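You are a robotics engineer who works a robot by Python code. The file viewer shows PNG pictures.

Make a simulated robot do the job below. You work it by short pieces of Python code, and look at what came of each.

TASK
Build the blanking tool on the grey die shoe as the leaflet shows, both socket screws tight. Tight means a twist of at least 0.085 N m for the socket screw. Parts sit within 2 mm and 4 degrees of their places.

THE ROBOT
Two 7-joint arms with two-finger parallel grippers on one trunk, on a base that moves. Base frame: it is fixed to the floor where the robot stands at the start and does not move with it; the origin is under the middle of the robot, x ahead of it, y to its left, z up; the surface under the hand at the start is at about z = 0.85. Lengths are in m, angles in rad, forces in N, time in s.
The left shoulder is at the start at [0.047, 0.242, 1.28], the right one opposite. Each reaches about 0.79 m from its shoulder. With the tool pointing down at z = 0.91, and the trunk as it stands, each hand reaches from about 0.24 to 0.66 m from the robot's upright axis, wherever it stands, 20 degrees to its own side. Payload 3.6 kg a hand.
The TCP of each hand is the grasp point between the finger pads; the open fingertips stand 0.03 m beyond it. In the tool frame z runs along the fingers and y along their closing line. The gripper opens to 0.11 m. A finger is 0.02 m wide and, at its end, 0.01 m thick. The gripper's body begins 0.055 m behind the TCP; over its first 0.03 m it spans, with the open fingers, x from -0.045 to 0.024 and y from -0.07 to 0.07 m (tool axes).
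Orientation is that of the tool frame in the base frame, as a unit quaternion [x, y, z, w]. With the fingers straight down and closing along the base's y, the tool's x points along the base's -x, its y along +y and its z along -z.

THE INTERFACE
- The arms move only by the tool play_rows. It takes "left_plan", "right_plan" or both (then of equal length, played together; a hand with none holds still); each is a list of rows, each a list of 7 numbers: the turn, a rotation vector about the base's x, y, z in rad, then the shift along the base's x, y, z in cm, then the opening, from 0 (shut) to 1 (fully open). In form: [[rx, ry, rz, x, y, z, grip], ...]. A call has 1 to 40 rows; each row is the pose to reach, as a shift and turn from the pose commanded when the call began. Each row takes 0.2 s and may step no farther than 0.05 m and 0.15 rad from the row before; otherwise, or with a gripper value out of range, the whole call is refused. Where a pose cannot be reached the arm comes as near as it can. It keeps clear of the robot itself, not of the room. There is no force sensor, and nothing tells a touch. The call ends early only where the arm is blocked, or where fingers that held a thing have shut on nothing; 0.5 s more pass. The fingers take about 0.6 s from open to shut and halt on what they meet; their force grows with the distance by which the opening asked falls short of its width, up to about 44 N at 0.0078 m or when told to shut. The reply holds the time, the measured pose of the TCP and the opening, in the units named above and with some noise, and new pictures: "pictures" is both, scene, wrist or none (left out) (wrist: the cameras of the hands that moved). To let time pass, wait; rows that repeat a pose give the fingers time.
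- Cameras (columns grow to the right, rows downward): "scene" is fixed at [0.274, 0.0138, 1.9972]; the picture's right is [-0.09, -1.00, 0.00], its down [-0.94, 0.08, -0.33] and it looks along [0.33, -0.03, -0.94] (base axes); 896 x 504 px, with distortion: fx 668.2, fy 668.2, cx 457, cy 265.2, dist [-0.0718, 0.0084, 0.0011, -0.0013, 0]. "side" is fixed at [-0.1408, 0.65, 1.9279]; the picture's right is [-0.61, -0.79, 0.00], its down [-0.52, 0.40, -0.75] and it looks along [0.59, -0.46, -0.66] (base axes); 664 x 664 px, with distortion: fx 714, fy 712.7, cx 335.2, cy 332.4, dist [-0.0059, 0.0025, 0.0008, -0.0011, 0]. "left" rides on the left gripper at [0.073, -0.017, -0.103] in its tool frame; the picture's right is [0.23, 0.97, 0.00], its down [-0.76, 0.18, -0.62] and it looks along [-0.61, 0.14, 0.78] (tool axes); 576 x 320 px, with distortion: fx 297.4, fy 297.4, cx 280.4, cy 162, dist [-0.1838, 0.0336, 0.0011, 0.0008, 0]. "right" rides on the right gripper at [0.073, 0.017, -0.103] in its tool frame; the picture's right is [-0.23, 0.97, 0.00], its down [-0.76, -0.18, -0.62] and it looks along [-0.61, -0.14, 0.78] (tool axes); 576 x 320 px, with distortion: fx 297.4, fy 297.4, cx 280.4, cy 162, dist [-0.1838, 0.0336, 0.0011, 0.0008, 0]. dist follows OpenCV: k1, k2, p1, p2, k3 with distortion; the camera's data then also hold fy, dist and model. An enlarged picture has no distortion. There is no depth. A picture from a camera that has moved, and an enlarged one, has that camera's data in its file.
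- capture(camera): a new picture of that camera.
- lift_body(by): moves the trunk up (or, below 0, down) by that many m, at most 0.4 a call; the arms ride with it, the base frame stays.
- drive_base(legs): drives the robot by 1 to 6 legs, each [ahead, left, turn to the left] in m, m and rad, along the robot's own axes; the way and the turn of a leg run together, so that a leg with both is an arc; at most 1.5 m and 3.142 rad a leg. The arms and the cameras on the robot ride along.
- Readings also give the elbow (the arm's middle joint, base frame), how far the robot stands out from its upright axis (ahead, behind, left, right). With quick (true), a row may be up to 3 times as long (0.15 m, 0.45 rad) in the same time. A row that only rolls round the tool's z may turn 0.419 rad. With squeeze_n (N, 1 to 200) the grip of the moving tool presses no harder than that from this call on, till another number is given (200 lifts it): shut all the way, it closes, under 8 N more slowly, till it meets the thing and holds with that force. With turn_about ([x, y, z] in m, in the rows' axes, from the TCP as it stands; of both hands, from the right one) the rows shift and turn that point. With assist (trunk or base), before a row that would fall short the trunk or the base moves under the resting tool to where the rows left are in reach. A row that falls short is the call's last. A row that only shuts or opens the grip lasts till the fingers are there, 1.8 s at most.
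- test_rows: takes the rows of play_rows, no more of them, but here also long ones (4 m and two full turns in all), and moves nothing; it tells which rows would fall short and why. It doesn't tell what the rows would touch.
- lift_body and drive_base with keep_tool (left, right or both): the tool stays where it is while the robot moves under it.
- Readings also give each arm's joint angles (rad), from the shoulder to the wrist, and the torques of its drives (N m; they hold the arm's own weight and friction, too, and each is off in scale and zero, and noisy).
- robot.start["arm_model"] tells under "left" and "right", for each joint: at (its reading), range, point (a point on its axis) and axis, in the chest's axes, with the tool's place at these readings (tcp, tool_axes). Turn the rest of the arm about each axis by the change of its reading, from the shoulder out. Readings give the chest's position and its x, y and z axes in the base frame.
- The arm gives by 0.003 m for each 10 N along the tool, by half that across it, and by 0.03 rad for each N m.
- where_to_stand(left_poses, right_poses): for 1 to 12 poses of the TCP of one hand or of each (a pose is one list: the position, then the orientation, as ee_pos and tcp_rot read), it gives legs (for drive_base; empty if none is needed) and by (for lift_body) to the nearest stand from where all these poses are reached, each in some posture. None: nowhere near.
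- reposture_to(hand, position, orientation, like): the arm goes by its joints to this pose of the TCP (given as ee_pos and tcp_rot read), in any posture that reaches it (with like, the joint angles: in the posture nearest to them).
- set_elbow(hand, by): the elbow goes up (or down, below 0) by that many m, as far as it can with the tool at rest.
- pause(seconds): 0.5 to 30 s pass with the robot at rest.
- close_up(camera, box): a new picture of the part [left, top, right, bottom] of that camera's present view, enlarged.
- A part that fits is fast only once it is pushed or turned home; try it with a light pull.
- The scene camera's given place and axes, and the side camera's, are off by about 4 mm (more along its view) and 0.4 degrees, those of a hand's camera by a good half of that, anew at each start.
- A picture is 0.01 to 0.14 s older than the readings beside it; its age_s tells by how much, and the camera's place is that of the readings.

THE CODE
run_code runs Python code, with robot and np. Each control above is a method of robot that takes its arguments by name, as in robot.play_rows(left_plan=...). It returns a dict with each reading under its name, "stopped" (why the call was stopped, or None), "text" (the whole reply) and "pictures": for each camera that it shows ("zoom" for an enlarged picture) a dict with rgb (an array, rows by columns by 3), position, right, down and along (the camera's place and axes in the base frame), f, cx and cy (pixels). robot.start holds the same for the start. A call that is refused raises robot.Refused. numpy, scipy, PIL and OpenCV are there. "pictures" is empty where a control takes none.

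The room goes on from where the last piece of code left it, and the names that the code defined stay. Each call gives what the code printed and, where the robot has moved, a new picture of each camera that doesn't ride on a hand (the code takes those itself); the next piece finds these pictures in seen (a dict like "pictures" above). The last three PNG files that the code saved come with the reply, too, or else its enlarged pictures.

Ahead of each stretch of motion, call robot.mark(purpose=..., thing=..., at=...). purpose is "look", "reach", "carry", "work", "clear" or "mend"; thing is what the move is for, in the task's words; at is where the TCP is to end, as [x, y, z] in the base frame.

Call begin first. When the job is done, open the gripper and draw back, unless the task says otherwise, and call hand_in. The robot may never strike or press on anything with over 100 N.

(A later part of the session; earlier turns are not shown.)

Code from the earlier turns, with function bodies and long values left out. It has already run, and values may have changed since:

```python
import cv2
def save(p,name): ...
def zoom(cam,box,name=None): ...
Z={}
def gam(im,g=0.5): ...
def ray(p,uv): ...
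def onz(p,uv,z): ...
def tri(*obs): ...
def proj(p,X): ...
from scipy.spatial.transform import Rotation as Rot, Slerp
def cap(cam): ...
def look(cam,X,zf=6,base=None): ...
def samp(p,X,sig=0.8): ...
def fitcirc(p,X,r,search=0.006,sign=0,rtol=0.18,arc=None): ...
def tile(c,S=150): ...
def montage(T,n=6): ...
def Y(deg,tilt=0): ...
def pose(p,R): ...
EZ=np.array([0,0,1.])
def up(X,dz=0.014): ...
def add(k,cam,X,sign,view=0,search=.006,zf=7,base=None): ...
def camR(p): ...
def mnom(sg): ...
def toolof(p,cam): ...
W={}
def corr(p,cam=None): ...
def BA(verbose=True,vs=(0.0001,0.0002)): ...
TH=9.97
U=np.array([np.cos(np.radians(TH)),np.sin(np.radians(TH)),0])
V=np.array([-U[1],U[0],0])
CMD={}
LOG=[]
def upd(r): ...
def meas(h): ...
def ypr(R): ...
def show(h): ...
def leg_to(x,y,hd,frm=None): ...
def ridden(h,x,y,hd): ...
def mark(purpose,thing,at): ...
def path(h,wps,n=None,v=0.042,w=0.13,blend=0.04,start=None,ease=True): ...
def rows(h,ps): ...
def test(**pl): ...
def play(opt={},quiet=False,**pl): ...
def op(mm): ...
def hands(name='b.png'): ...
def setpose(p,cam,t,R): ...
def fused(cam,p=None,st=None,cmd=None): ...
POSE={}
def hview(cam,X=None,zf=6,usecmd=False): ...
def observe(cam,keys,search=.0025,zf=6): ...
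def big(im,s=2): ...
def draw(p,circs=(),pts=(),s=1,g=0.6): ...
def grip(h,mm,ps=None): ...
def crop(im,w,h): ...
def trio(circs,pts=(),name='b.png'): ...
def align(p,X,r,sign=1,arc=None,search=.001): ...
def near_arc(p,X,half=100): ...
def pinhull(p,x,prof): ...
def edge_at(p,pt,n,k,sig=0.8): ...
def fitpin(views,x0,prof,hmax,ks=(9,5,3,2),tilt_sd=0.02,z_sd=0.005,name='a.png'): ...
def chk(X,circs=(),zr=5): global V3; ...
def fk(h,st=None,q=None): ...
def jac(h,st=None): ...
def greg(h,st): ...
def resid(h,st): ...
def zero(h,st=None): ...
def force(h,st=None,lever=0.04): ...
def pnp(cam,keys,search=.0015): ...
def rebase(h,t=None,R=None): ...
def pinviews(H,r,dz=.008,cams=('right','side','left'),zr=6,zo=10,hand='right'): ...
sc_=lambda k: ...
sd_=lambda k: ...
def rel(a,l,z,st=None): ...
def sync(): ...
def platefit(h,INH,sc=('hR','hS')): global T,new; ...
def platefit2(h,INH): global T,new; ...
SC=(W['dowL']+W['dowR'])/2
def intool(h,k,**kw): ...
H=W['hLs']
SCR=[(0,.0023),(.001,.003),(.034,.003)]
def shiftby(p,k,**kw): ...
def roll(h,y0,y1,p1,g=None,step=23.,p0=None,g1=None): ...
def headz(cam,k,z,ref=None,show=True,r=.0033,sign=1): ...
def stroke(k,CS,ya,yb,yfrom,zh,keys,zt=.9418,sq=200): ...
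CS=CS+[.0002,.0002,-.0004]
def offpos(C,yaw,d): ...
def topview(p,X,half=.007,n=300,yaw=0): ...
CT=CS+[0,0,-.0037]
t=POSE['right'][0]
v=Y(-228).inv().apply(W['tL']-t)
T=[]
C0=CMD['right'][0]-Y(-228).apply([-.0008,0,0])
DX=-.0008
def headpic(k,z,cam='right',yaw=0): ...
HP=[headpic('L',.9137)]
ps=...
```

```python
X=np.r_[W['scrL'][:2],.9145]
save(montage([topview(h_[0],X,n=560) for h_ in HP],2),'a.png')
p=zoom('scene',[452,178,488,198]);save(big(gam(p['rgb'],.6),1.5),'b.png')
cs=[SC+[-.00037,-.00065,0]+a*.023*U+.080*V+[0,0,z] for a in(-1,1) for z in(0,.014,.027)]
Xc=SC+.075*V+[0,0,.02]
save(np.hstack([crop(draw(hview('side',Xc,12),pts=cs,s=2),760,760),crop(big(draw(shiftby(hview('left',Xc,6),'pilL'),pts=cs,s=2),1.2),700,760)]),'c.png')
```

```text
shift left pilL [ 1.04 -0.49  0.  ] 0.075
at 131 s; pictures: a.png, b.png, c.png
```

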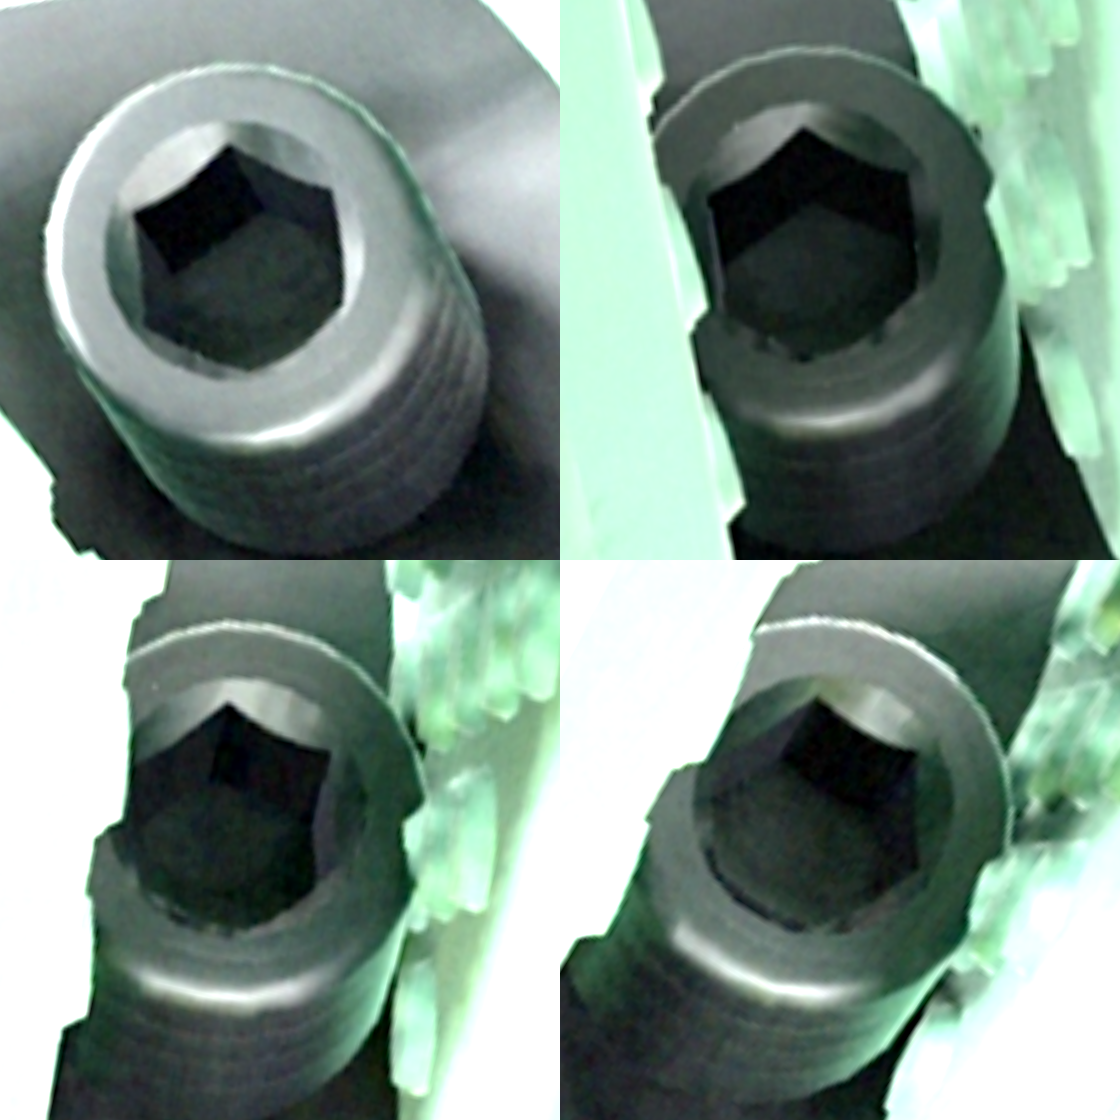

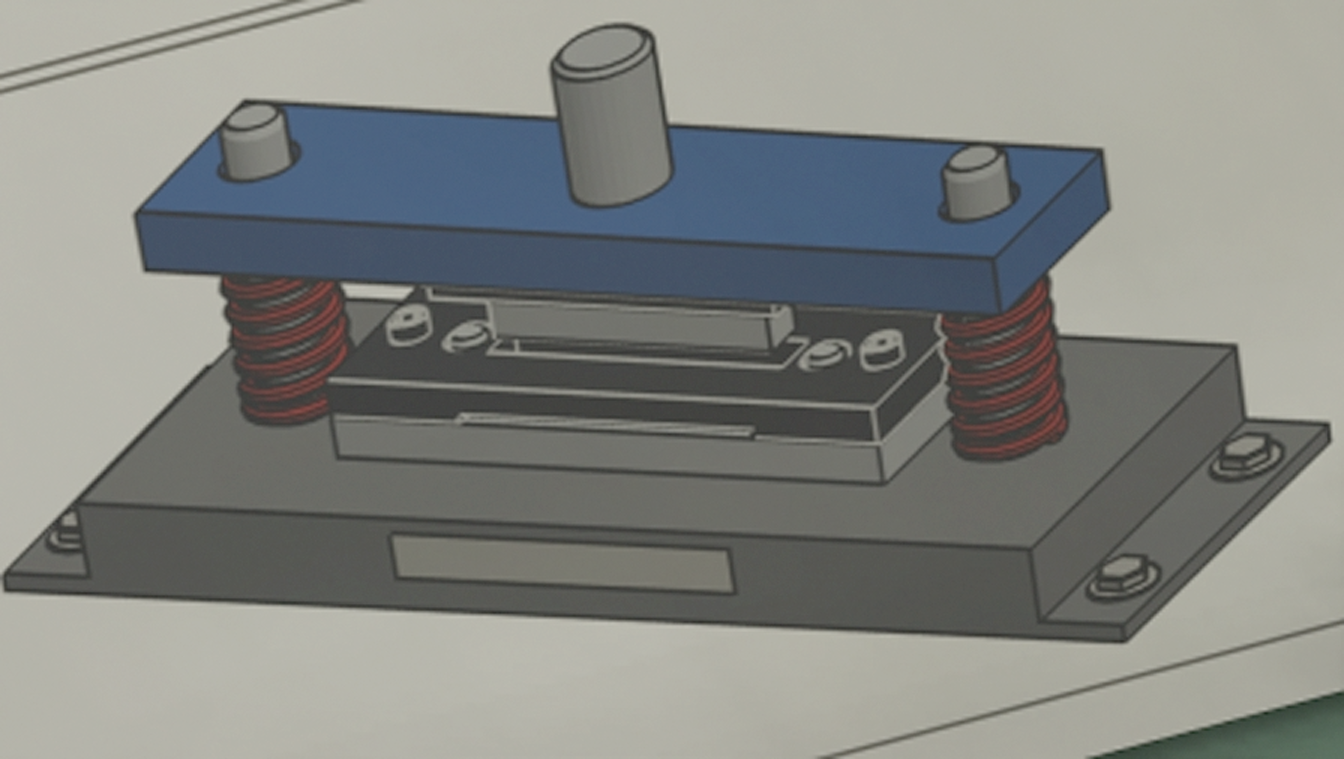

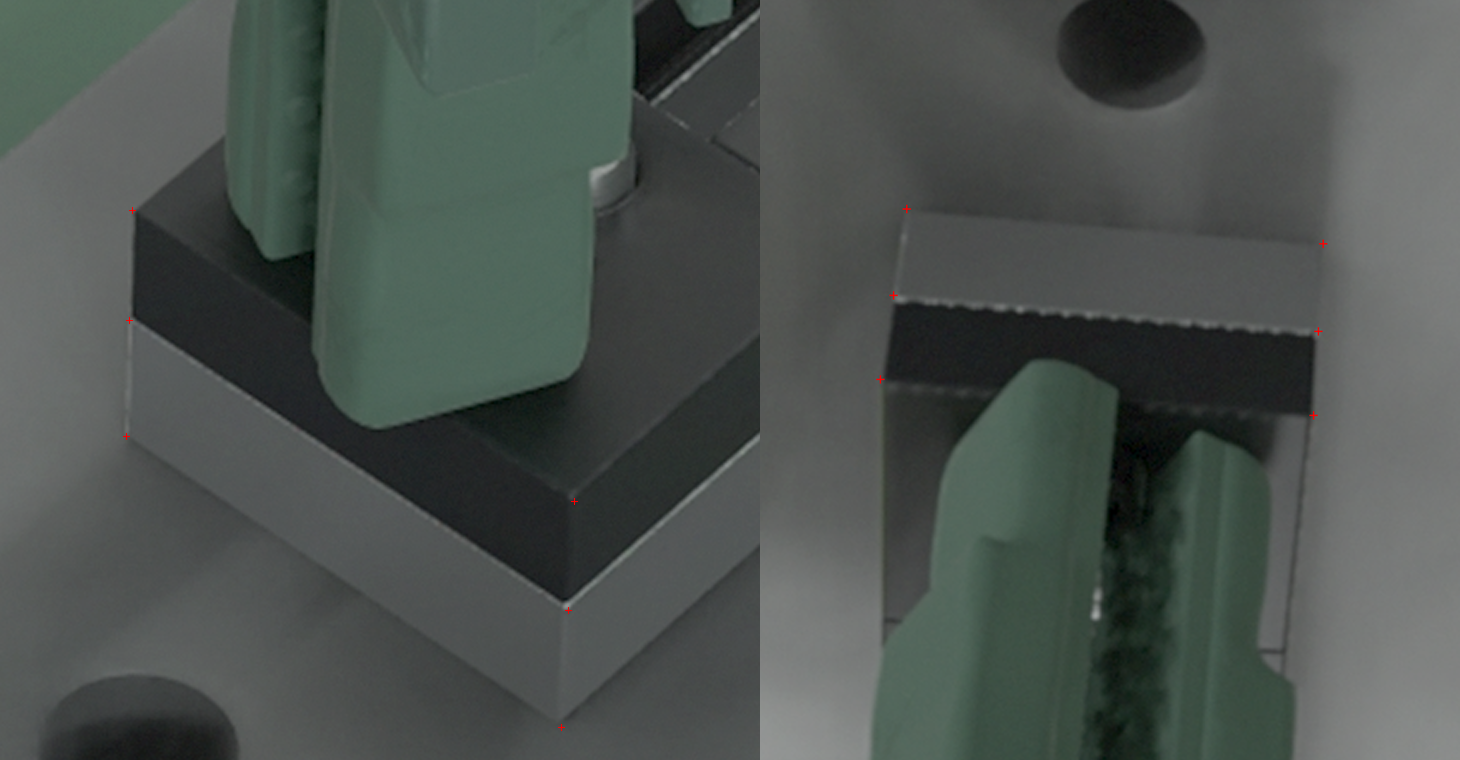

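```python
def yawpath(h,wps,y0,y1,step=21.,hold0=0,hold1=1,**kw):
    n=int(np.ceil(abs(y1-y0)/step))+hold0+hold1;ps=path(h,wps,n=n,**kw);n=len(ps)
    return [(p,Y(y0+(y1-y0)*np.clip((i+1-hold0)/(n-hold0-hold1),0,1)),g) for i,(p,R,g) in enumerate(ps)]
c=CMD['right'][0].copy();mark('clear','socket screw',c+[0,0,.03])
play(right=grip('right',18),quiet=True)
mark('reach','socket screw',W['s2']+[0,0,.024])
ps=yawpath('right',[(c+[0,0,.015],None,None,.02),(c+[0,0,.05],None,op(22)),(W['s2']+[-.001,.001,.085],),(W['s2']+[-.001,.001,.037],None,None,.03)],-290,TH,hold0=1)
play(right=ps)
T=[];new=[];e=intool('right','s2');headz('side','L',.9145);headz('left','L',.9145,'pilL');headz('scene','L',.9145)
for k in('hRs','tL','tR'):
    cs=[observe(c_,[k])[0] for c_ in('scene','side')];X=tri(*[(c_['p'],c_['uv']) for c_ in cs])[0];print(k,(X-W[k])*1000);W[k]=X
save(montage(T),'a.png');save(draw(hview('side',W['hLs'],14),g=.4),'b.png')
```

```text
{"right joints allow a turn about the tool's z of": [0.175, -6.109]}
Traceback (most recent call last):
  File "code67", line 8, in <module>
    play(right=ps)
    ~~~~^^^^^^^^^^
  File "code17", line 30, in play
    r=upd(robot.play_rows(**{h+'_plan':rows(h,v[i:i+40]) for h,v in pl.items()},**opt))
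          ~~~~~~~~~~~~~~~^^^^^^^^^^^^^^^^^^^^^^^^^^^^^^^^^^^^^^^^^^^^^^^^^^^^^^^^^^^^^
Refused: row 2 steps farther than a row can; nothing moved
at 132 s; pictures: scene, side
```

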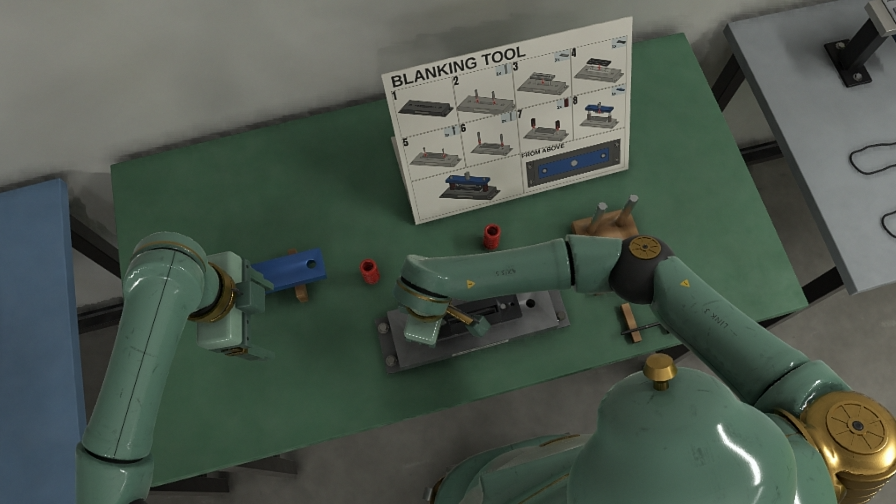

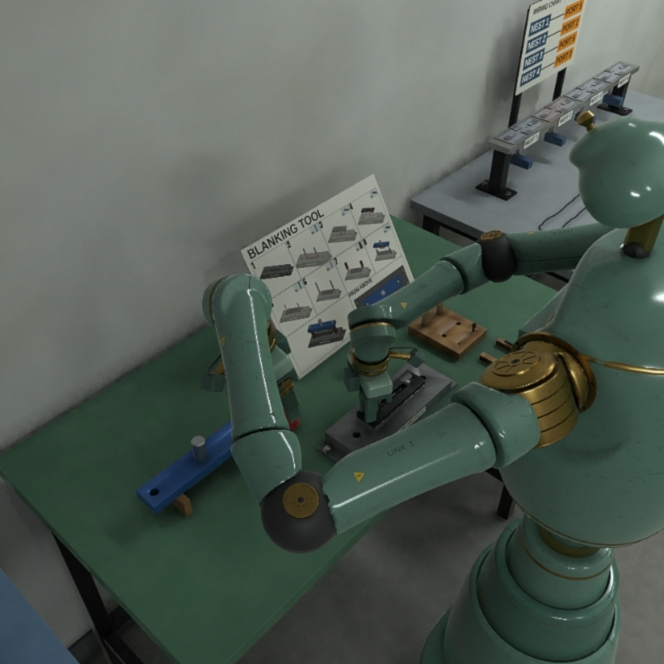

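```python
ps=yawpath('right',[(c+[0,0,.015],None,None,.02),(c+[0,0,.05],None,op(22)),(W['s2']+[-.001,.001,.085],),(W['s2']+[-.001,.001,.038],None,None,.025)],-290,TH,step=18,hold0=2)
play(right=ps,opt=dict(quick=True))
T=[];new=[];e=intool('right','s2');headz('side','L',.9145);headz('left','L',.9145,'pilL');headz('scene','L',.9145)
for k in('hRs','tL','tR'):
    cs=[observe(c_,[k])[0] for c_ in('scene','side')];X=tri(*[(c_['p'],c_['uv']) for c_ in cs])[0];print(k,(X-W[k])*1000);W[k]=X
save(montage(T),'a.png');save(draw(hview('side',W['hLs'],14),g=.4),'b.png')
```

```text
{"right joints allow a turn about the tool's z of": [5.934, -0.698]}
right t=136.1 read [ 626.7 -343.9  929.2] cam [ 628.07 -345.52  928.99] [10.01  0.18 -0.07] cmd [ 625.75 -341.86  931.21] [9.97 0.   0.  ] open 0.0217 
   q [1.73, 0.826, -2.231, 1.953, -2.079, 1.173, -2.302] tau [13.31, 0.96, 5.93, 0.41, -0.21, 0.08, 0.08]
0 right s2 [ 626.62 -343.04  893.21] d [-0.13 -0.18  0.  ] dia 9.65 res 0.021
   s2 in tool frame [ 0.34  1.83 35.89]
  head L by side z 914.4 gap 0.93 side [-0.03 -0.03] dia 6.21
shift left pilL [ 0.95 -0.2   0.  ] 0.061
  head L by left z 914.57 gap 1.11 side [0.14 0.02] dia 6.19
  head L by scene z 912.62 gap -0.84 side [ 0.01 -0.15] dia 5.64
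1 scene hRs [ 575.55 -109.3   907.47] d [-0.23  0.67  0.  ] dia 6.7 res 0.074
2 side hRs [ 575.55 -109.32  907.47] d [-0.23  0.65  0.  ] dia 6.3 res 0.094
hRs [-0.2421  0.6713  0.0235]
3 scene tL [554.51   9.95 910.43] d [-0.24  0.71  0.  ] dia 8.08 res 0.035
4 side tL [554.51   9.94 910.43] d [-0.24  0.7   0.  ] dia 8.23 res 0.079
tL [-0.2489  0.7093  0.0139]
5 scene tR [572.71 -92.36 910.43] d [0.07 0.7  0.  ] dia 8.05 res 0.045
6 side tR [572.63 -92.51 910.43] d [-0.01  0.55  0.  ] dia 8.15 res 0.09
tR [-0.0289  0.6737  0.1212]
at 136 s; pictures: scene, side, a.png, b.png
```

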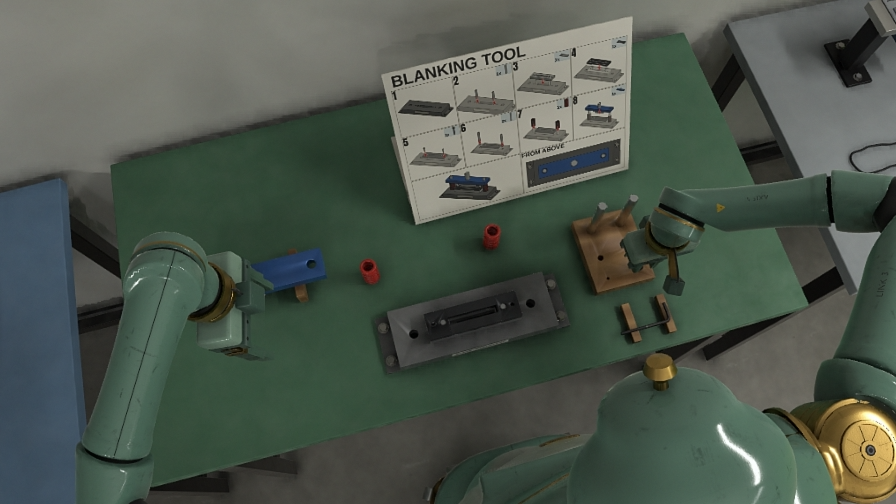

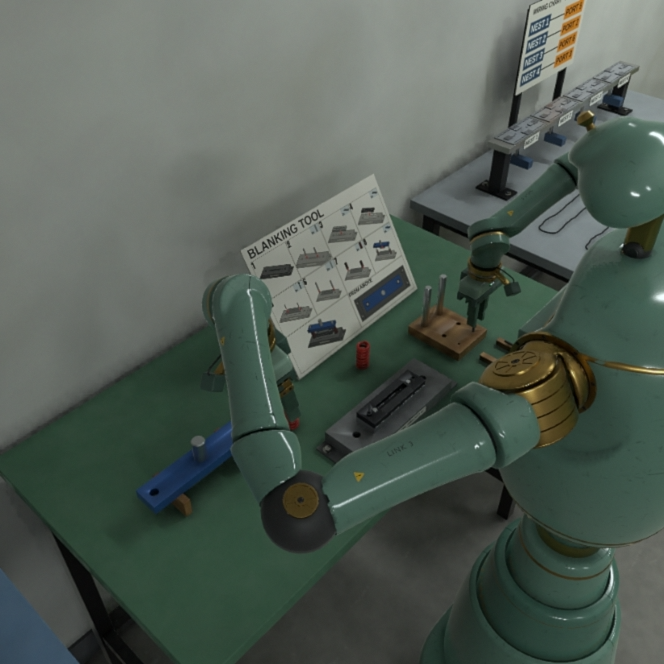

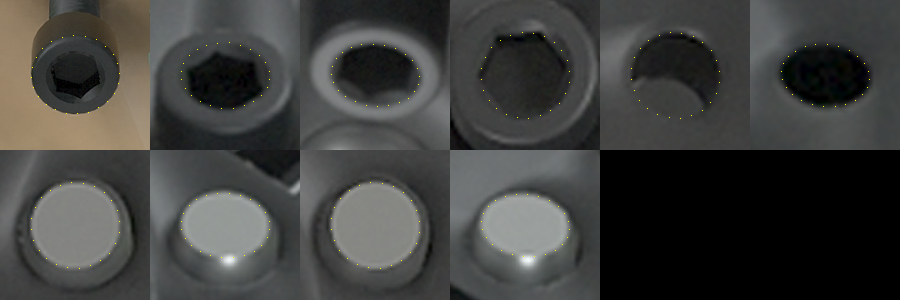

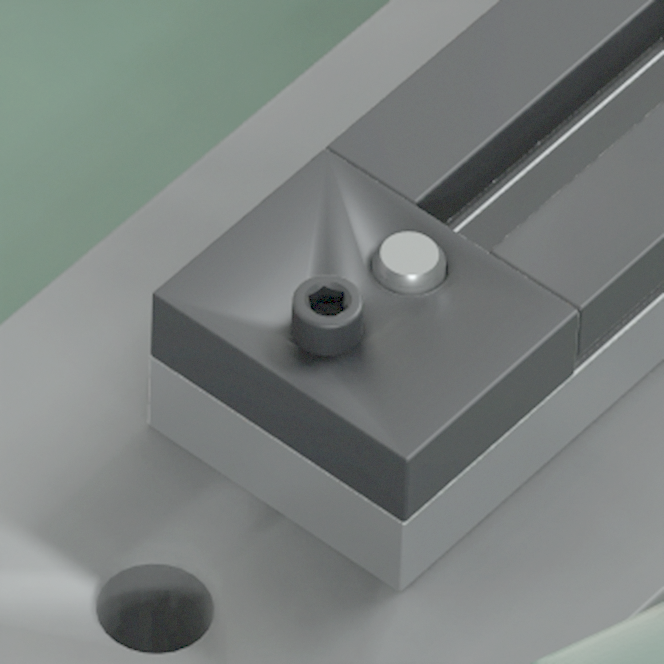

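```python
c=CMD['right'][0]+e*[.8,.8,1]+[0,0,.0243]
play(right=path('right',[(c,None,op(18),.008)]))
T=[];new=[];e=intool('right','s2')
c=CMD['right'][0]+([e[0],e[1],0] if np.hypot(*e[:2])>.0004 else 0)
ps=[(c,CMD['right'][1],op(14))];ps+=grip('right',0,ps);play(right=ps,opt=dict(squeeze_n=30))
g=CMD['right'][0];H=W['hRs'];off=g-fused('right')[0];hv=H+[0,0,.069]+off*[.7,.7,1]
mark('carry','socket screw',H+[0,0,.035])
play(right=path('right',[(g+[0,0,.025],None,None,.015),(g+[0,0,.085],),(hv+[0,0,.025],Y(58)),(hv,None,None,.02)]));zero('right')
vs=[hview(c_,H+[0,0,.006],6 if c_=='right' else 10) for c_ in('right','side','left')]
vs[0]=shiftby(vs[0],'pilR');vs[2]=shiftby(vs[2],'hRs');t=POSE['right'][0]
x=fitpin(vs,t-[0,0,.062],SCR,[.02,.016,.02],ks=(8,5,3,2),tilt_sd=.003);print((x[:3]-H)*1000,(x[:3]-t)*1000)
save(np.hstack([crop(draw(v,[(H,.0033)],s=2,g=.45),440,600) for v in vs]),'b.png')
```

```text
{"right joints allow a turn about the tool's z of": [5.934, -0.873]}
right t=137.1 read [ 625.6 -340.7  918.2] cam [ 625.32 -342.27  919.09] [ 9.97  0.27 -0.11] cmd [ 625.14 -340.53  919.62] [9.97 0.   0.  ] open 0.0177 
   q [1.7, 0.81, -2.231, 1.936, -2.093, 1.154, -2.283] tau [13.2, 0.91, 5.82, 0.44, -0.17, 0.1, 0.06]
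0 right s2 [ 625.88 -342.28  893.21] d [-0.87  0.58  0.  ] dia 9.71 res 0.024
   s2 in tool frame [-0.39 -0.81 25.43]
{"right joints allow a turn about the tool's z of": [5.934, -0.873]}
right t=137.9 read [ 626.6 -342.7  919.3] cam [ 626.14 -343.12  919.03] [10.05  0.33 -0.18] cmd [ 625.56 -341.33  919.62] [9.97 0.   0.  ] open 0.0085 
   q [1.702, 0.812, -2.231, 1.932, -2.087, 1.154, -2.29] tau [13.11, 0.34, 5.83, 0.02, -0.15, 0.07, 0.03]
{"right joints allow a turn about the tool's z of": [6.283, -0.175]}
right t=140.7 read [ 574.9 -108.8  975.9] cam [ 574.57 -107.8   976.76] [57.98 -0.02 -0.1 ] cmd [ 574.97 -108.19  976.95] [58.  0.  0.] open 0.0084 
   q [1.754, 0.147, -2.061, 1.761, -1.908, 1.279, -2.756] tau [15.05, 1.97, 6.62, -0.58, -0.22, 0.03, 0.09]
shift right pilR [ 0.46 -0.45  0.  ] 0.031
shift left hRs [0.91 0.22 0.  ] 0.125
pin tip [ 575.32 -108.61  911.45] lean deg [0.43 0.49] res px 0.47
[-0.2233  0.691   3.9558] [  0.5793  -0.3102 -64.8816]
at 141 s; pictures: scene, side, a.png, b.png
```

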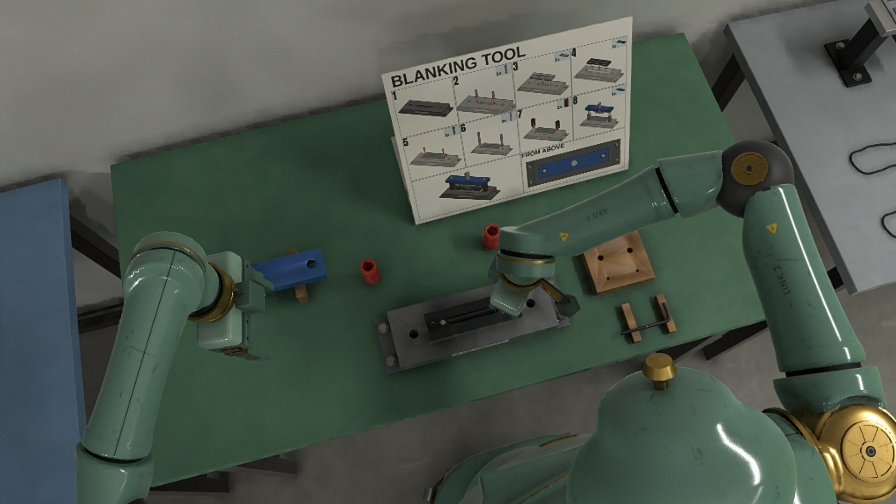

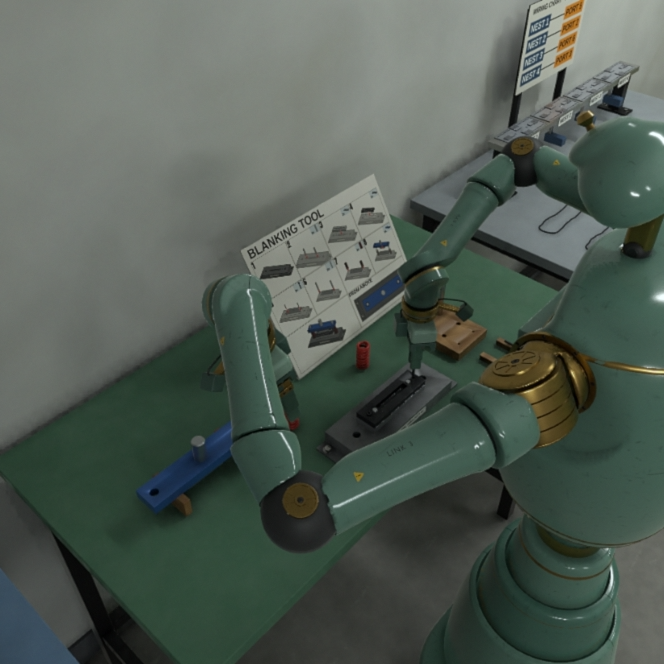

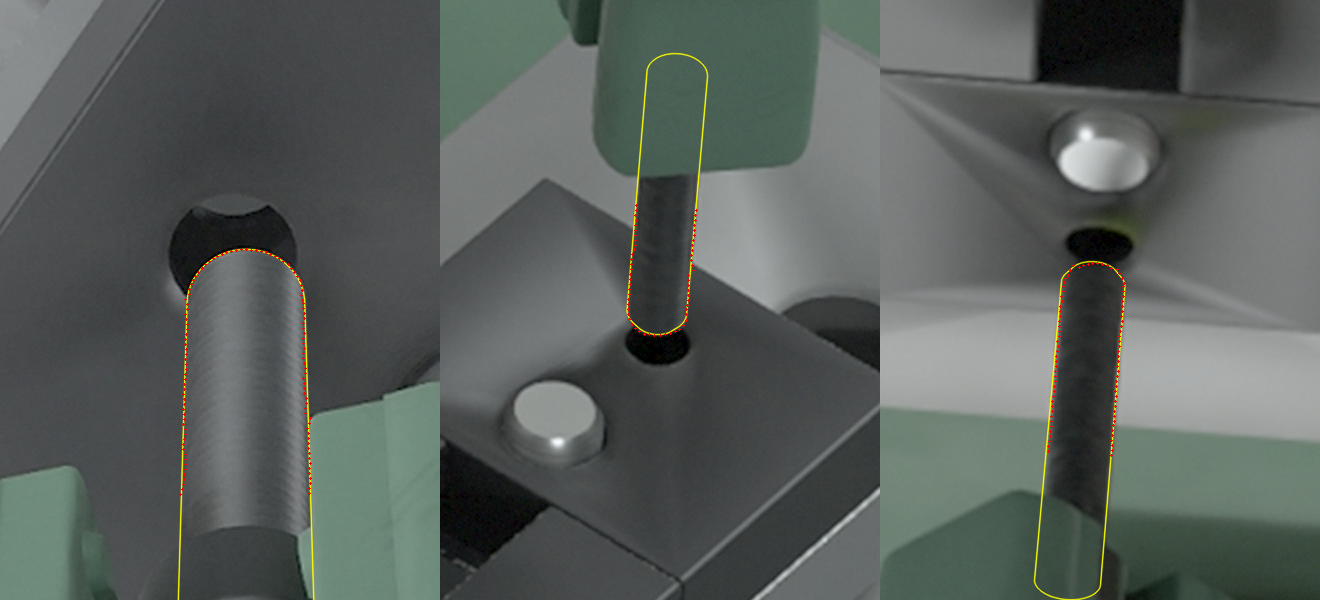

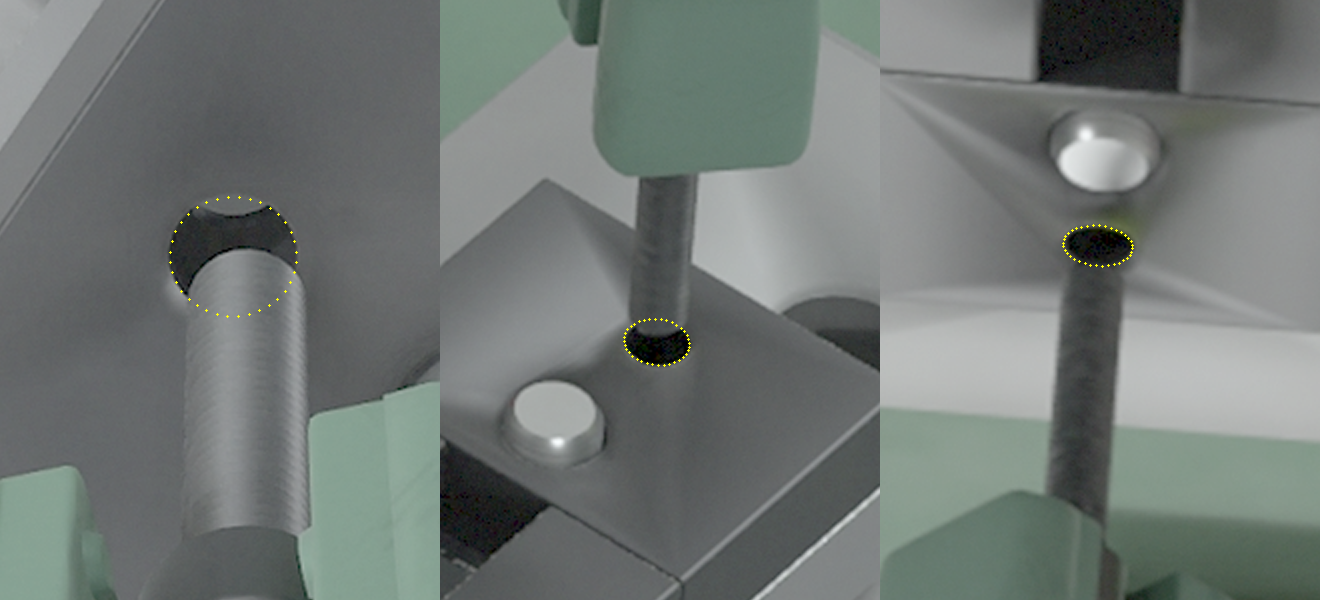

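```python
c=CMD['right'][0]+[.0002,-.0007,0];z0=c[2]-.004
play(right=path('right',[(c+[0,0,-.002],None,None,.003),(c+[0,0,-.010],None,None,.004)],blend=.001));w=force('right')
assert w[2]<6
c=c+[0,-.0002,0];c[2]=z0-.0293
play(right=path('right',[(c,None,None,.006)]));w=force('right');t=fused('right')[0];print('head top',t[2]-.0259)
assert t[2]-.0259<.9200
mark('work','socket screw',c)
play(right=roll('right',58,-290,c+[0,0,-.001]));force('right')
T=[];headz('right','R',.9175,'pilR');save(montage(T),'b.png')
chk(H+[0,0,.008],[],6)
```

```text
{"right joints allow a turn about the tool's z of": [6.283, -0.175]}
right t=141.8 read [ 575.3 -110.7  965.4] cam [ 576.3  -110.72  965.12] [57.95 -0.06 -0.14] cmd [ 575.17 -108.89  966.95] [58.  0.  0.] open 0.0084 
   q [1.733, 0.147, -2.075, 1.752, -1.923, 1.262, -2.747] tau [14.59, 1.69, 6.34, -0.97, -0.17, 0.01, 0.0]
  force on right [-0.9 -0.6  1.3] moment [ 0.15 -0.29 -0.08]
{"right joints allow a turn about the tool's z of": [6.283, -0.349]}
right t=143.1 read [ 575.  -109.2  945. ] cam [ 575.61 -109.28  945.84] [58.09 -0.14  0.15] cmd [ 575.17 -109.09  943.65] [58.  0.  0.] open 0.0085 
   q [1.688, 0.133, -2.096, 1.717, -1.946, 1.23, -2.738] tau [13.9, 1.53, 4.88, -1.45, -0.45, 0.24, 0.03]
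  force on right [-2.2 -0.4  5. ] moment [ 0.39 -0.18 -0.05]
head top 0.9195185341780787
{"right joints allow a turn about the tool's z of": [0.175, -6.283]}
right t=146.8 read [ 575.7 -109.3  943.2] cam [ 575.5  -109.54  944.08] [69.8  -0.29 -0.  ] cmd [ 575.17 -109.09  942.65] [70.  0.  0.] open 0.0084 
   q [1.133, 0.248, -1.447, 1.719, -2.723, 1.99, 2.864] tau [12.6, 0.86, 5.51, 1.74, -0.43, 0.34, 0.08]
  force on right [-0.2  1.9  3.3] moment [ 0.12  0.16 -0.  ]
shift right pilR [ 0.06 -0.54  0.  ] 0.029
  head R by right z 918.77 gap 5.28 side [ 0.25 -0.16] dia 7.51
at 147 s; pictures: scene, side, b.png, a.png
```

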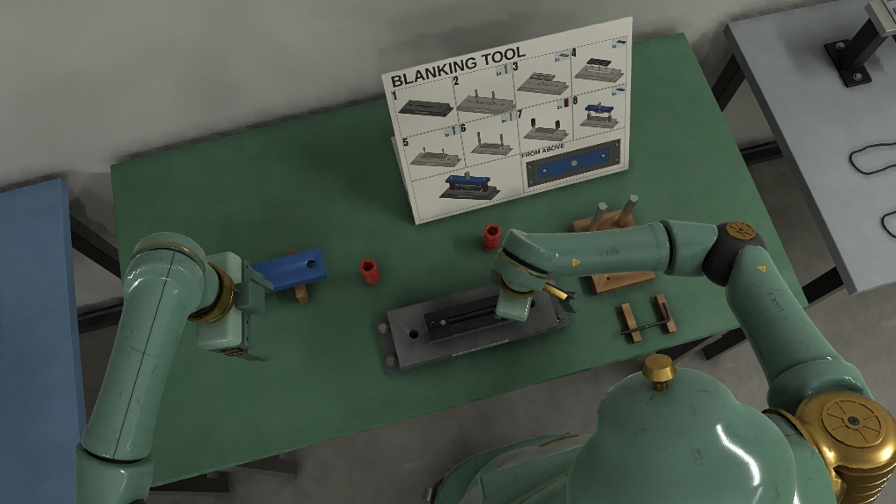

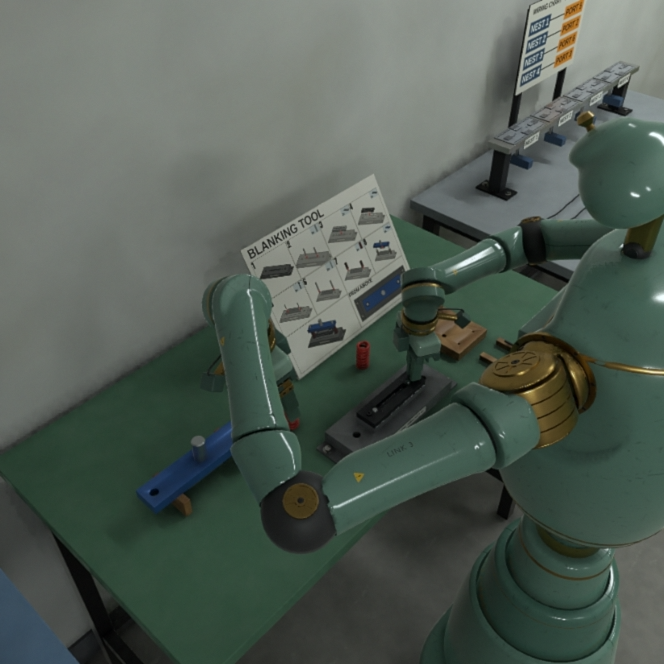

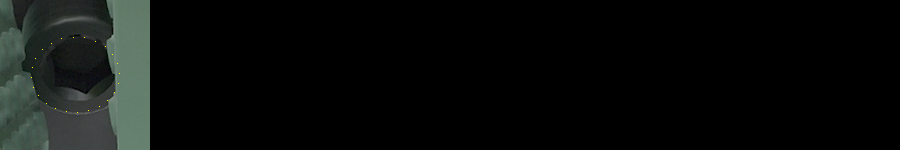

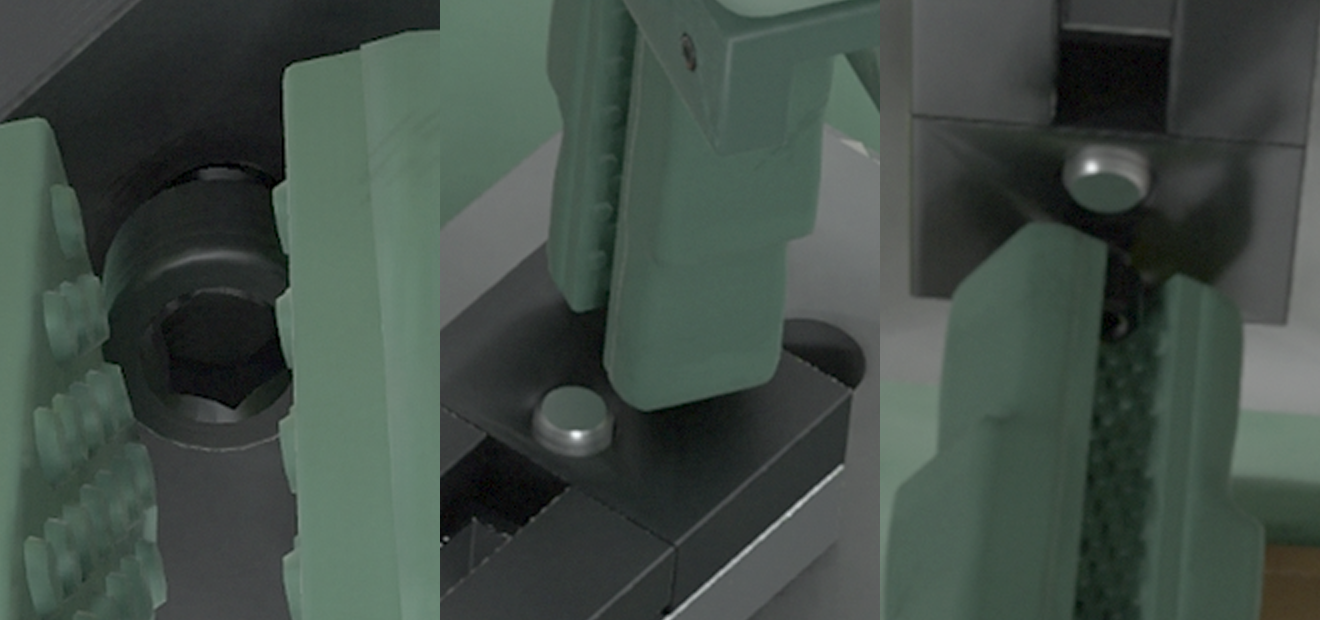

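```python
CS=np.array([.5753,-.1087,.9433]);T=[];ya,yb=62,-292;yf=-290
for i in range(3):
    play(right=grip('right',17)+roll('right',yf,ya,CS,g=op(17)),quiet=True);zero('right');show('right')
    t=pnp('right',['pilR','tR'],search=.002) if False else fused('right')[0]
    headz('left','R',.9176-.00095*i,'tR');e=np.r_[W['scrR'][:2],.9422]-t;print('  off',(e*1000).round(2))
    if np.abs(e).max()>.002 or e[2]>.001: raise RuntimeError('not centred')
    play(right=grip('right',0)+roll('right',ya,yb,CS+[0,0,-.001],g=0),quiet=True,opt=dict(squeeze_n=25));show('right');force('right');yf=yb
save(montage(T),'b.png');chk(H+[0,0,.008],[],6)
```

```text
{"right joints allow a turn about the tool's z of": [6.283, -0.175]}
right t=150.9 read [ 578.3 -111.2  941.8] cam [ 577.47 -109.68  942.08] [62.13  0.12 -0.09] cmd [ 575.3 -108.7  943.3] [62.  0.  0.] open 0.0171 
   q [1.784, 0.068, -2.218, 1.71, -1.796, 1.082, -2.772] tau [14.41, 2.05, 5.92, -1.36, -0.21, 0.03, -0.01]
shift left tR [0.71 0.95 0.  ] 0.153
  head R by left z 918.2 gap 4.7 side [1.06 0.16] dia 6.38
  off [-1.89  1.14  0.26]
{"right joints allow a turn about the tool's z of": [0.175, -6.283]}
right t=155.1 read [ 576.6 -109.1  940.3] cam [ 575.83 -109.6   941.18] [68.02 -0.04  0.26] cmd [ 575.3 -108.7  942.3] [68.  0.  0.] open 0.0085 
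   q [1.148, 0.25, -1.47, 1.712, -2.69, 1.96, 2.916] tau [15.3, 2.22, 7.21, 0.94, -0.91, 0.44, 0.07]
  force on right [-3.1  4.4 -3.1] moment [0.01 0.01 0.08]
{"right joints allow a turn about the tool's z of": [6.283, -0.175]}
right t=159.2 read [ 577.2 -109.6  943.1] cam [ 577.45 -109.33  942.66] [62.21 -0.2   0.35] cmd [ 575.3 -108.7  943.3] [62.  0.  0.] open 0.0172 
   q [1.789, 0.07, -2.22, 1.716, -1.787, 1.07, -2.772] tau [14.59, 2.1, 6.05, -1.01, -0.21, 0.12, 0.07]
shift left tR [ 0.7  -0.14  0.  ] 0.228
  head R by left z 916.83 gap 3.34 side [1.8  0.28] dia 5.45
  off [-1.33  0.17 -0.68]
{"right joints allow a turn about the tool's z of": [0.175, -6.283]}
right t=163.5 read [ 576.2 -110.6  940.8] cam [ 575.65 -108.14  941.93] [67.59  0.01  0.2 ] cmd [ 575.3 -108.7  942.3] [68.  0.  0.] open 0.0085 
   q [1.155, 0.248, -1.478, 1.712, -2.684, 1.953, 2.932] tau [14.62, 2.33, 6.68, 1.18, -0.93, 0.26, 0.06]
  force on right [-3.1  3.6 -0. ] moment [-0.12  0.02 -0.01]
{"right joints allow a turn about the tool's z of": [6.283, -0.175]}
right t=167.7 read [ 577.2 -109.2  943.3] cam [ 577.52 -109.67  944.04] [62.46 -0.04  0.  ] cmd [ 575.3 -108.7  943.3] [62.  0.  0.] open 0.0167 
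   q [1.791, 0.061, -2.225, 1.712, -1.785, 1.068, -2.772] tau [15.26, 2.2, 6.11, -0.92, -0.22, 0.03, 0.03]
shift left tR [ 0.92 -0.13  0.  ] 0.152
  head R by left z 916.12 gap 2.63 side [0.81 0.13] dia 6.69
  off [-1.36  0.14 -1.47]
{"right joints allow a turn about the tool's z of": [0.175, -6.283]}
right t=172.0 read [ 577.  -108.4  941.7] cam [ 576.72 -107.74  941.96] [67.52  0.13  0.28] cmd [ 575.3 -108.7  942.3] [68.  0.  0.] open 0.0079 
   q [1.168, 0.244, -1.492, 1.703, -2.66, 1.936, 2.943] tau [14.72, 1.61, 6.66, 0.56, -1.01, 0.34, 0.08]
  force on right [-3.5  2.4  1. ] moment [0.32 0.01 0.06]
at 172 s; pictures: scene, side, b.png, a.png
```

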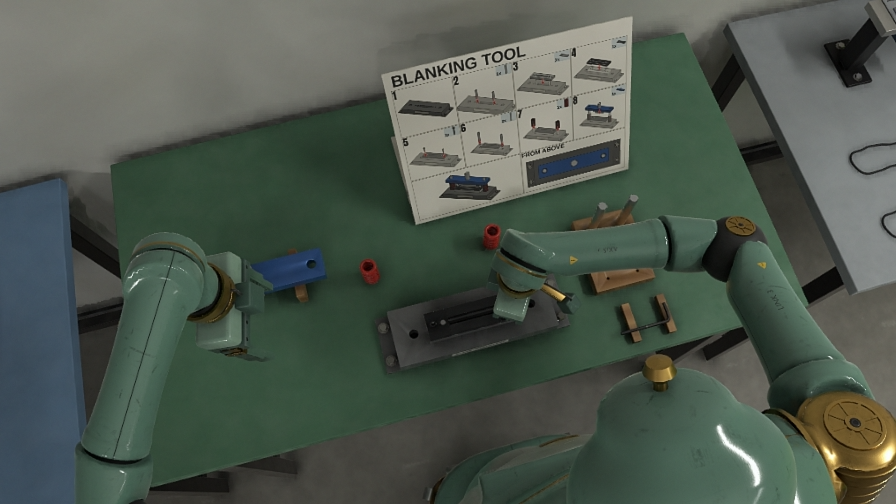

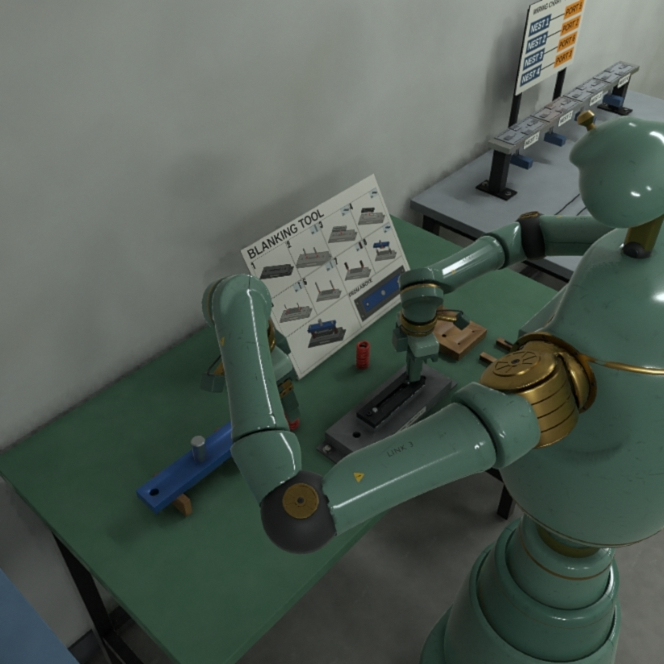

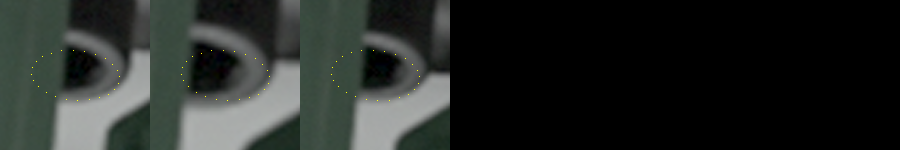

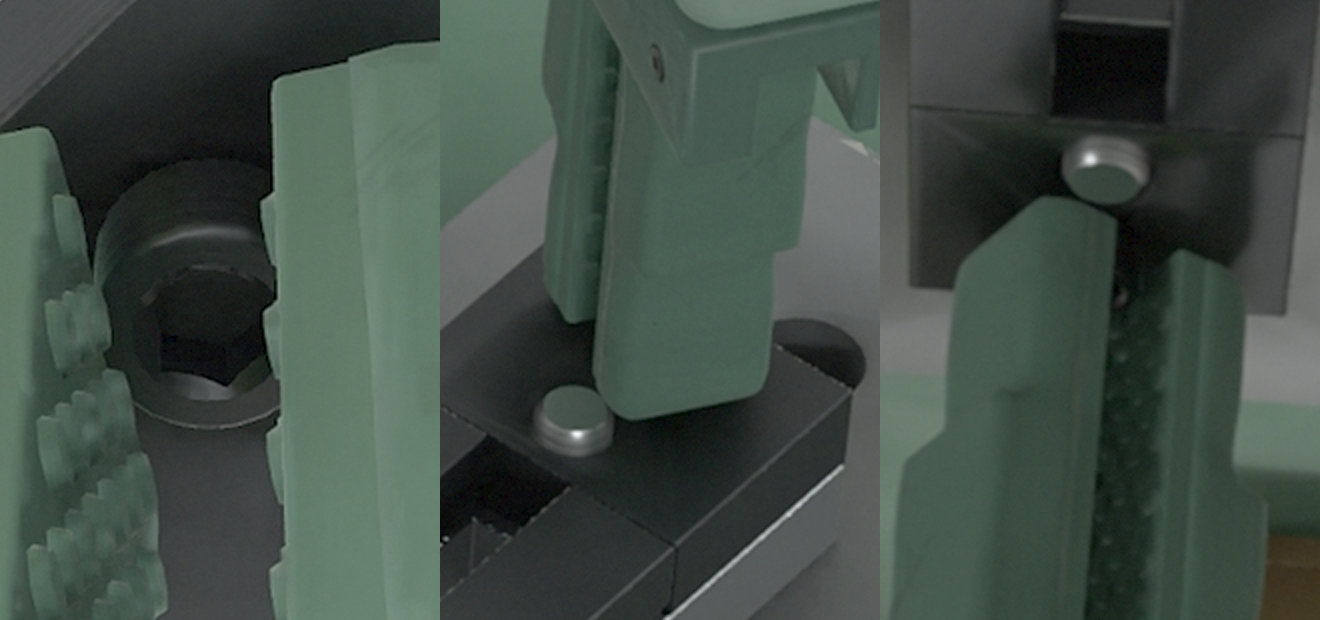

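```python
k2=corr(Z['key2'],'scene');rk=corr(Z['r_key'],'right');sr=corr(Z['s_rack'],'side')
print('label',tri((k2,(423.5,311)),(rk,(502/2,336/2))),tri((k2,(423.5,311)),(sr,(506,460))))
print('tip top',tri((k2,(250,358)),(rk,(667/2,5/2))))
print('bar top',tri((k2,(388,403)),(rk,(418/2,134/2))),tri((k2,(300,154)),(rk,(896/2,423/2))),tri((k2,(628,338)),(rk,(227/2,552/2))))
zk=.868
for n_,uv in [('tip',(250,358)),('mid',(423.5,311)),('pre',(545,278)),('s0',(574,240)),('stip',(538,152.5))]:
    X=onz(k2,uv,zk);print(n_,X,round(X@U*1000,1),round(X@V*1000,1))
for uv in[(339,420),(388,403),(580,355),(628,338)]:
    X=onz(k2,uv,zk-.005);print('bar',round(X@U*1000,1),round(X@V*1000,1))
p=hview('scene',[.53,-.335,.866],9);Z['key3']=p
g=np.linspace(-.06,.06,960);a,b=np.meshgrid(g,g[200:760]);K0=.470*U-.425*V+zk*EZ
im=gam(samp(p,K0-a[...,None]*V-b[...,None]*U,.5).clip(0,255),.8).copy()
for i in range(0,960,80): cv2.line(im,(i,0),(i,12),(255,255,0));cv2.putText(im,str(int(-425+60-i/8)),(i,26),0,.4,(255,255,0))
for j in range(40,560,80): cv2.line(im,(0,j),(12,j),(255,255,0));cv2.putText(im,str(int(470+35-j/8)),(14,j),0,.4,(255,255,0))
save(im,'a.png')
```

```text
label (array([ 0.5255, -0.343 ,  0.8671]), [np.float64(0.23), np.float64(0.23)]) (array([ 0.5252, -0.3425,  0.868 ]), [np.float64(0.04), np.float64(0.04)])
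tip top (array([ 0.5173, -0.2963,  0.8663]), [np.float64(0.34), np.float64(0.34)])
bar top (array([ 0.5033, -0.3311,  0.8617]), [np.float64(0.27), np.float64(0.27)]) (array([ 0.5751, -0.3238,  0.8479]), [np.float64(0.02), np.float64(0.02)]) (array([ 0.5148, -0.3965,  0.8614]), [np.float64(0.26), np.float64(0.26)])
tip [ 0.5169 -0.2955  0.868 ] 457.9 -380.5
mid [ 0.5251 -0.3425  0.868 ] 457.9 -428.2
pre [ 0.531  -0.3756  0.868 ] 457.9 -461.9
s0 [ 0.5403 -0.3851  0.868 ] 465.5 -472.8
stip [ 0.5646 -0.3803  0.868 ] 490.2 -472.3
bar 437.2 -398.7
bar 438.1 -412.5
bar 437.0 -465.1
bar 438.0 -478.8
at 172 s; pictures: a.png
```

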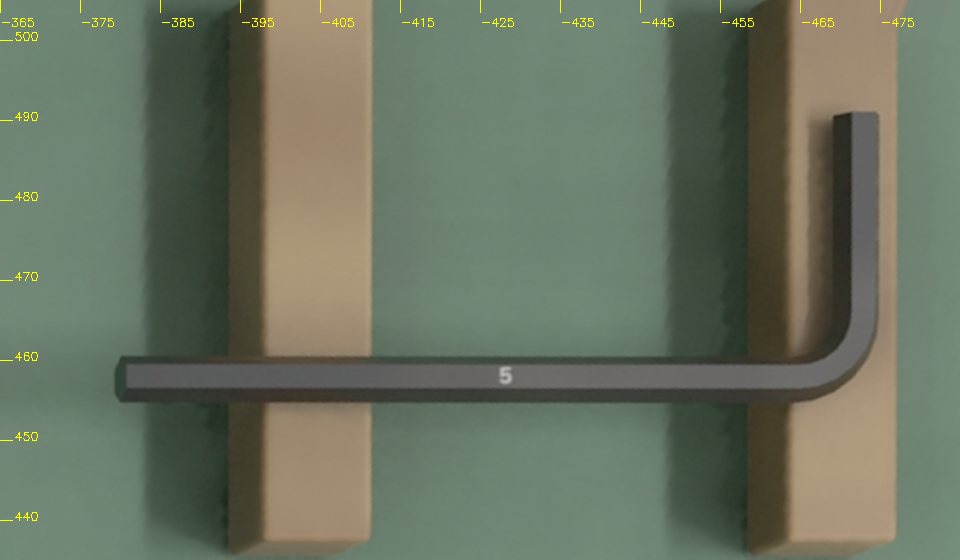

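```python
KG=.458*U-.430*V+.887*EZ
def swing(deg): return Rot.from_rotvec(U*np.radians(deg))
RH=swing(60)*Y(TH-90);LH=swing(-30)*Y(TH)
print(RH.apply([0,0,1]),RH.apply([1,0,0]),LH.apply([0,0,1]),LH.apply([1,0,0]))
M=rel(.40,.0,1.07)  # point of the key's axis between the right fingers
PR=M-RH.apply([0,0,.022]);PL=M-LH.apply([0,0,.020+.030])
c=CMD['right'][0].copy()
p1=path('right',[(c+[0,0,.015],None,op(20),.02),(c+[0,0,.045],),(KG+[0,0,.085],Y(TH-270),op(24)),(KG+[0,0,.025],None,None,.025)]);test(right=p1)
def present(start,n=26):
    ps=path('right',[(start[0]+[0,0,.03],None,None,.02),(start[0]+[0,0,.16]+.04*U,),(PR,)],start=start,n=n,blend=.08);n=len(ps);out=[]
    for i,(p,R,g) in enumerate(ps):
        s=np.clip((i-1)/(n-2),0,1);out.append((p,swing(60*s**1.5)*Y(TH-270+180*s),0))
    return out
p2=present((KG,Y(TH-270)));print(max((b[1]*a[1].inv()).magnitude() for a,b in zip(p2,p2[1:])))
RWt=PR-RH.apply([0,0,.17])
test(right=p1+p2+[(RWt,RH,1)])
pl=path('left',[(PL-LH.apply([0,0,.05]),LH,op(26)),(PL,)]);test(left=pl)
for k in 'LR':
    X=np.r_[W['scr'+k][:2],.9145+.099-.003]
    for y0 in (40,):
        q=[(PL,LH,0),(X+[0,0,.02],Y(y0),0)]+[(X,Y(y),0) for y in range(y0,-330,-20)];test(left=q)
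    q=[(PL,LH,0)]+[(X,Y(y),0) for y in range(10,130,10)];test(left=q)
```

```text
[-0.1499  0.8529 -0.5   ] [-0.0866  0.4924  0.866 ] [ 0.0866 -0.4924 -0.866 ] [-0.9849 -0.1731  0.    ]
11 rows: every row is in reach
0.1460240376810665
38 rows: right hand would fall short: row 33, 34, 35, 36, 37, 38 (row 33: joint 5, 7 at its end (1 is at the shoulder); short by 0.006 m and 2.269 rad; another posture of the arm reaches the last pose; with assist the robot looks for a place from which the rows are in reach)
16 rows: left hand would fall short: row 13, 14, 15, 16 (row 13: the arm would meet the other arm; short by 0.011 m and 0.07 rad; the last pose is in reach with the trunk moved by -0.1 m; with assist the robot looks for a place from which the rows are in reach)
21 rows: left hand would fall short: row 1, 2, 18, 19 (row 1: the arm would meet the other arm; short by 0.075 m and 0.401 rad; another posture of the arm reaches the last pose; with assist the robot looks for a place from which the rows are in reach)
13 rows: left hand would fall short: row 1, 2, 9, 10, 11 (row 1: the arm would meet the other arm; short by 0.075 m and 0.401 rad; another posture of the arm reaches the last pose; with assist the robot looks for a place from which the rows are in reach)
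21 rows: left hand would fall short: row 1, 2, 3, 4, 5, 6, 7, 8, 9, 10, 11, 12, 13, 14, 15, 16, 17, 18, 19, 20, 21 (row 1: the arm would meet the other arm; short by 0.075 m and 0.401 rad; the last pose is in reach with the trunk moved by -0.15 m; with assist the robot looks for a place from which the rows are in reach)
13 rows: left hand would fall short: row 1, 2, 3, 4, 5, 6, 7, 8, 9, 10, 11, 12, 13 (row 1: the arm would meet the other arm; short by 0.075 m and 0.401 rad; the last pose is in reach with the trunk moved by -0.2 m; with assist the robot looks for a place from which the rows are in reach)
at 172 s; pictures: scene, side
```

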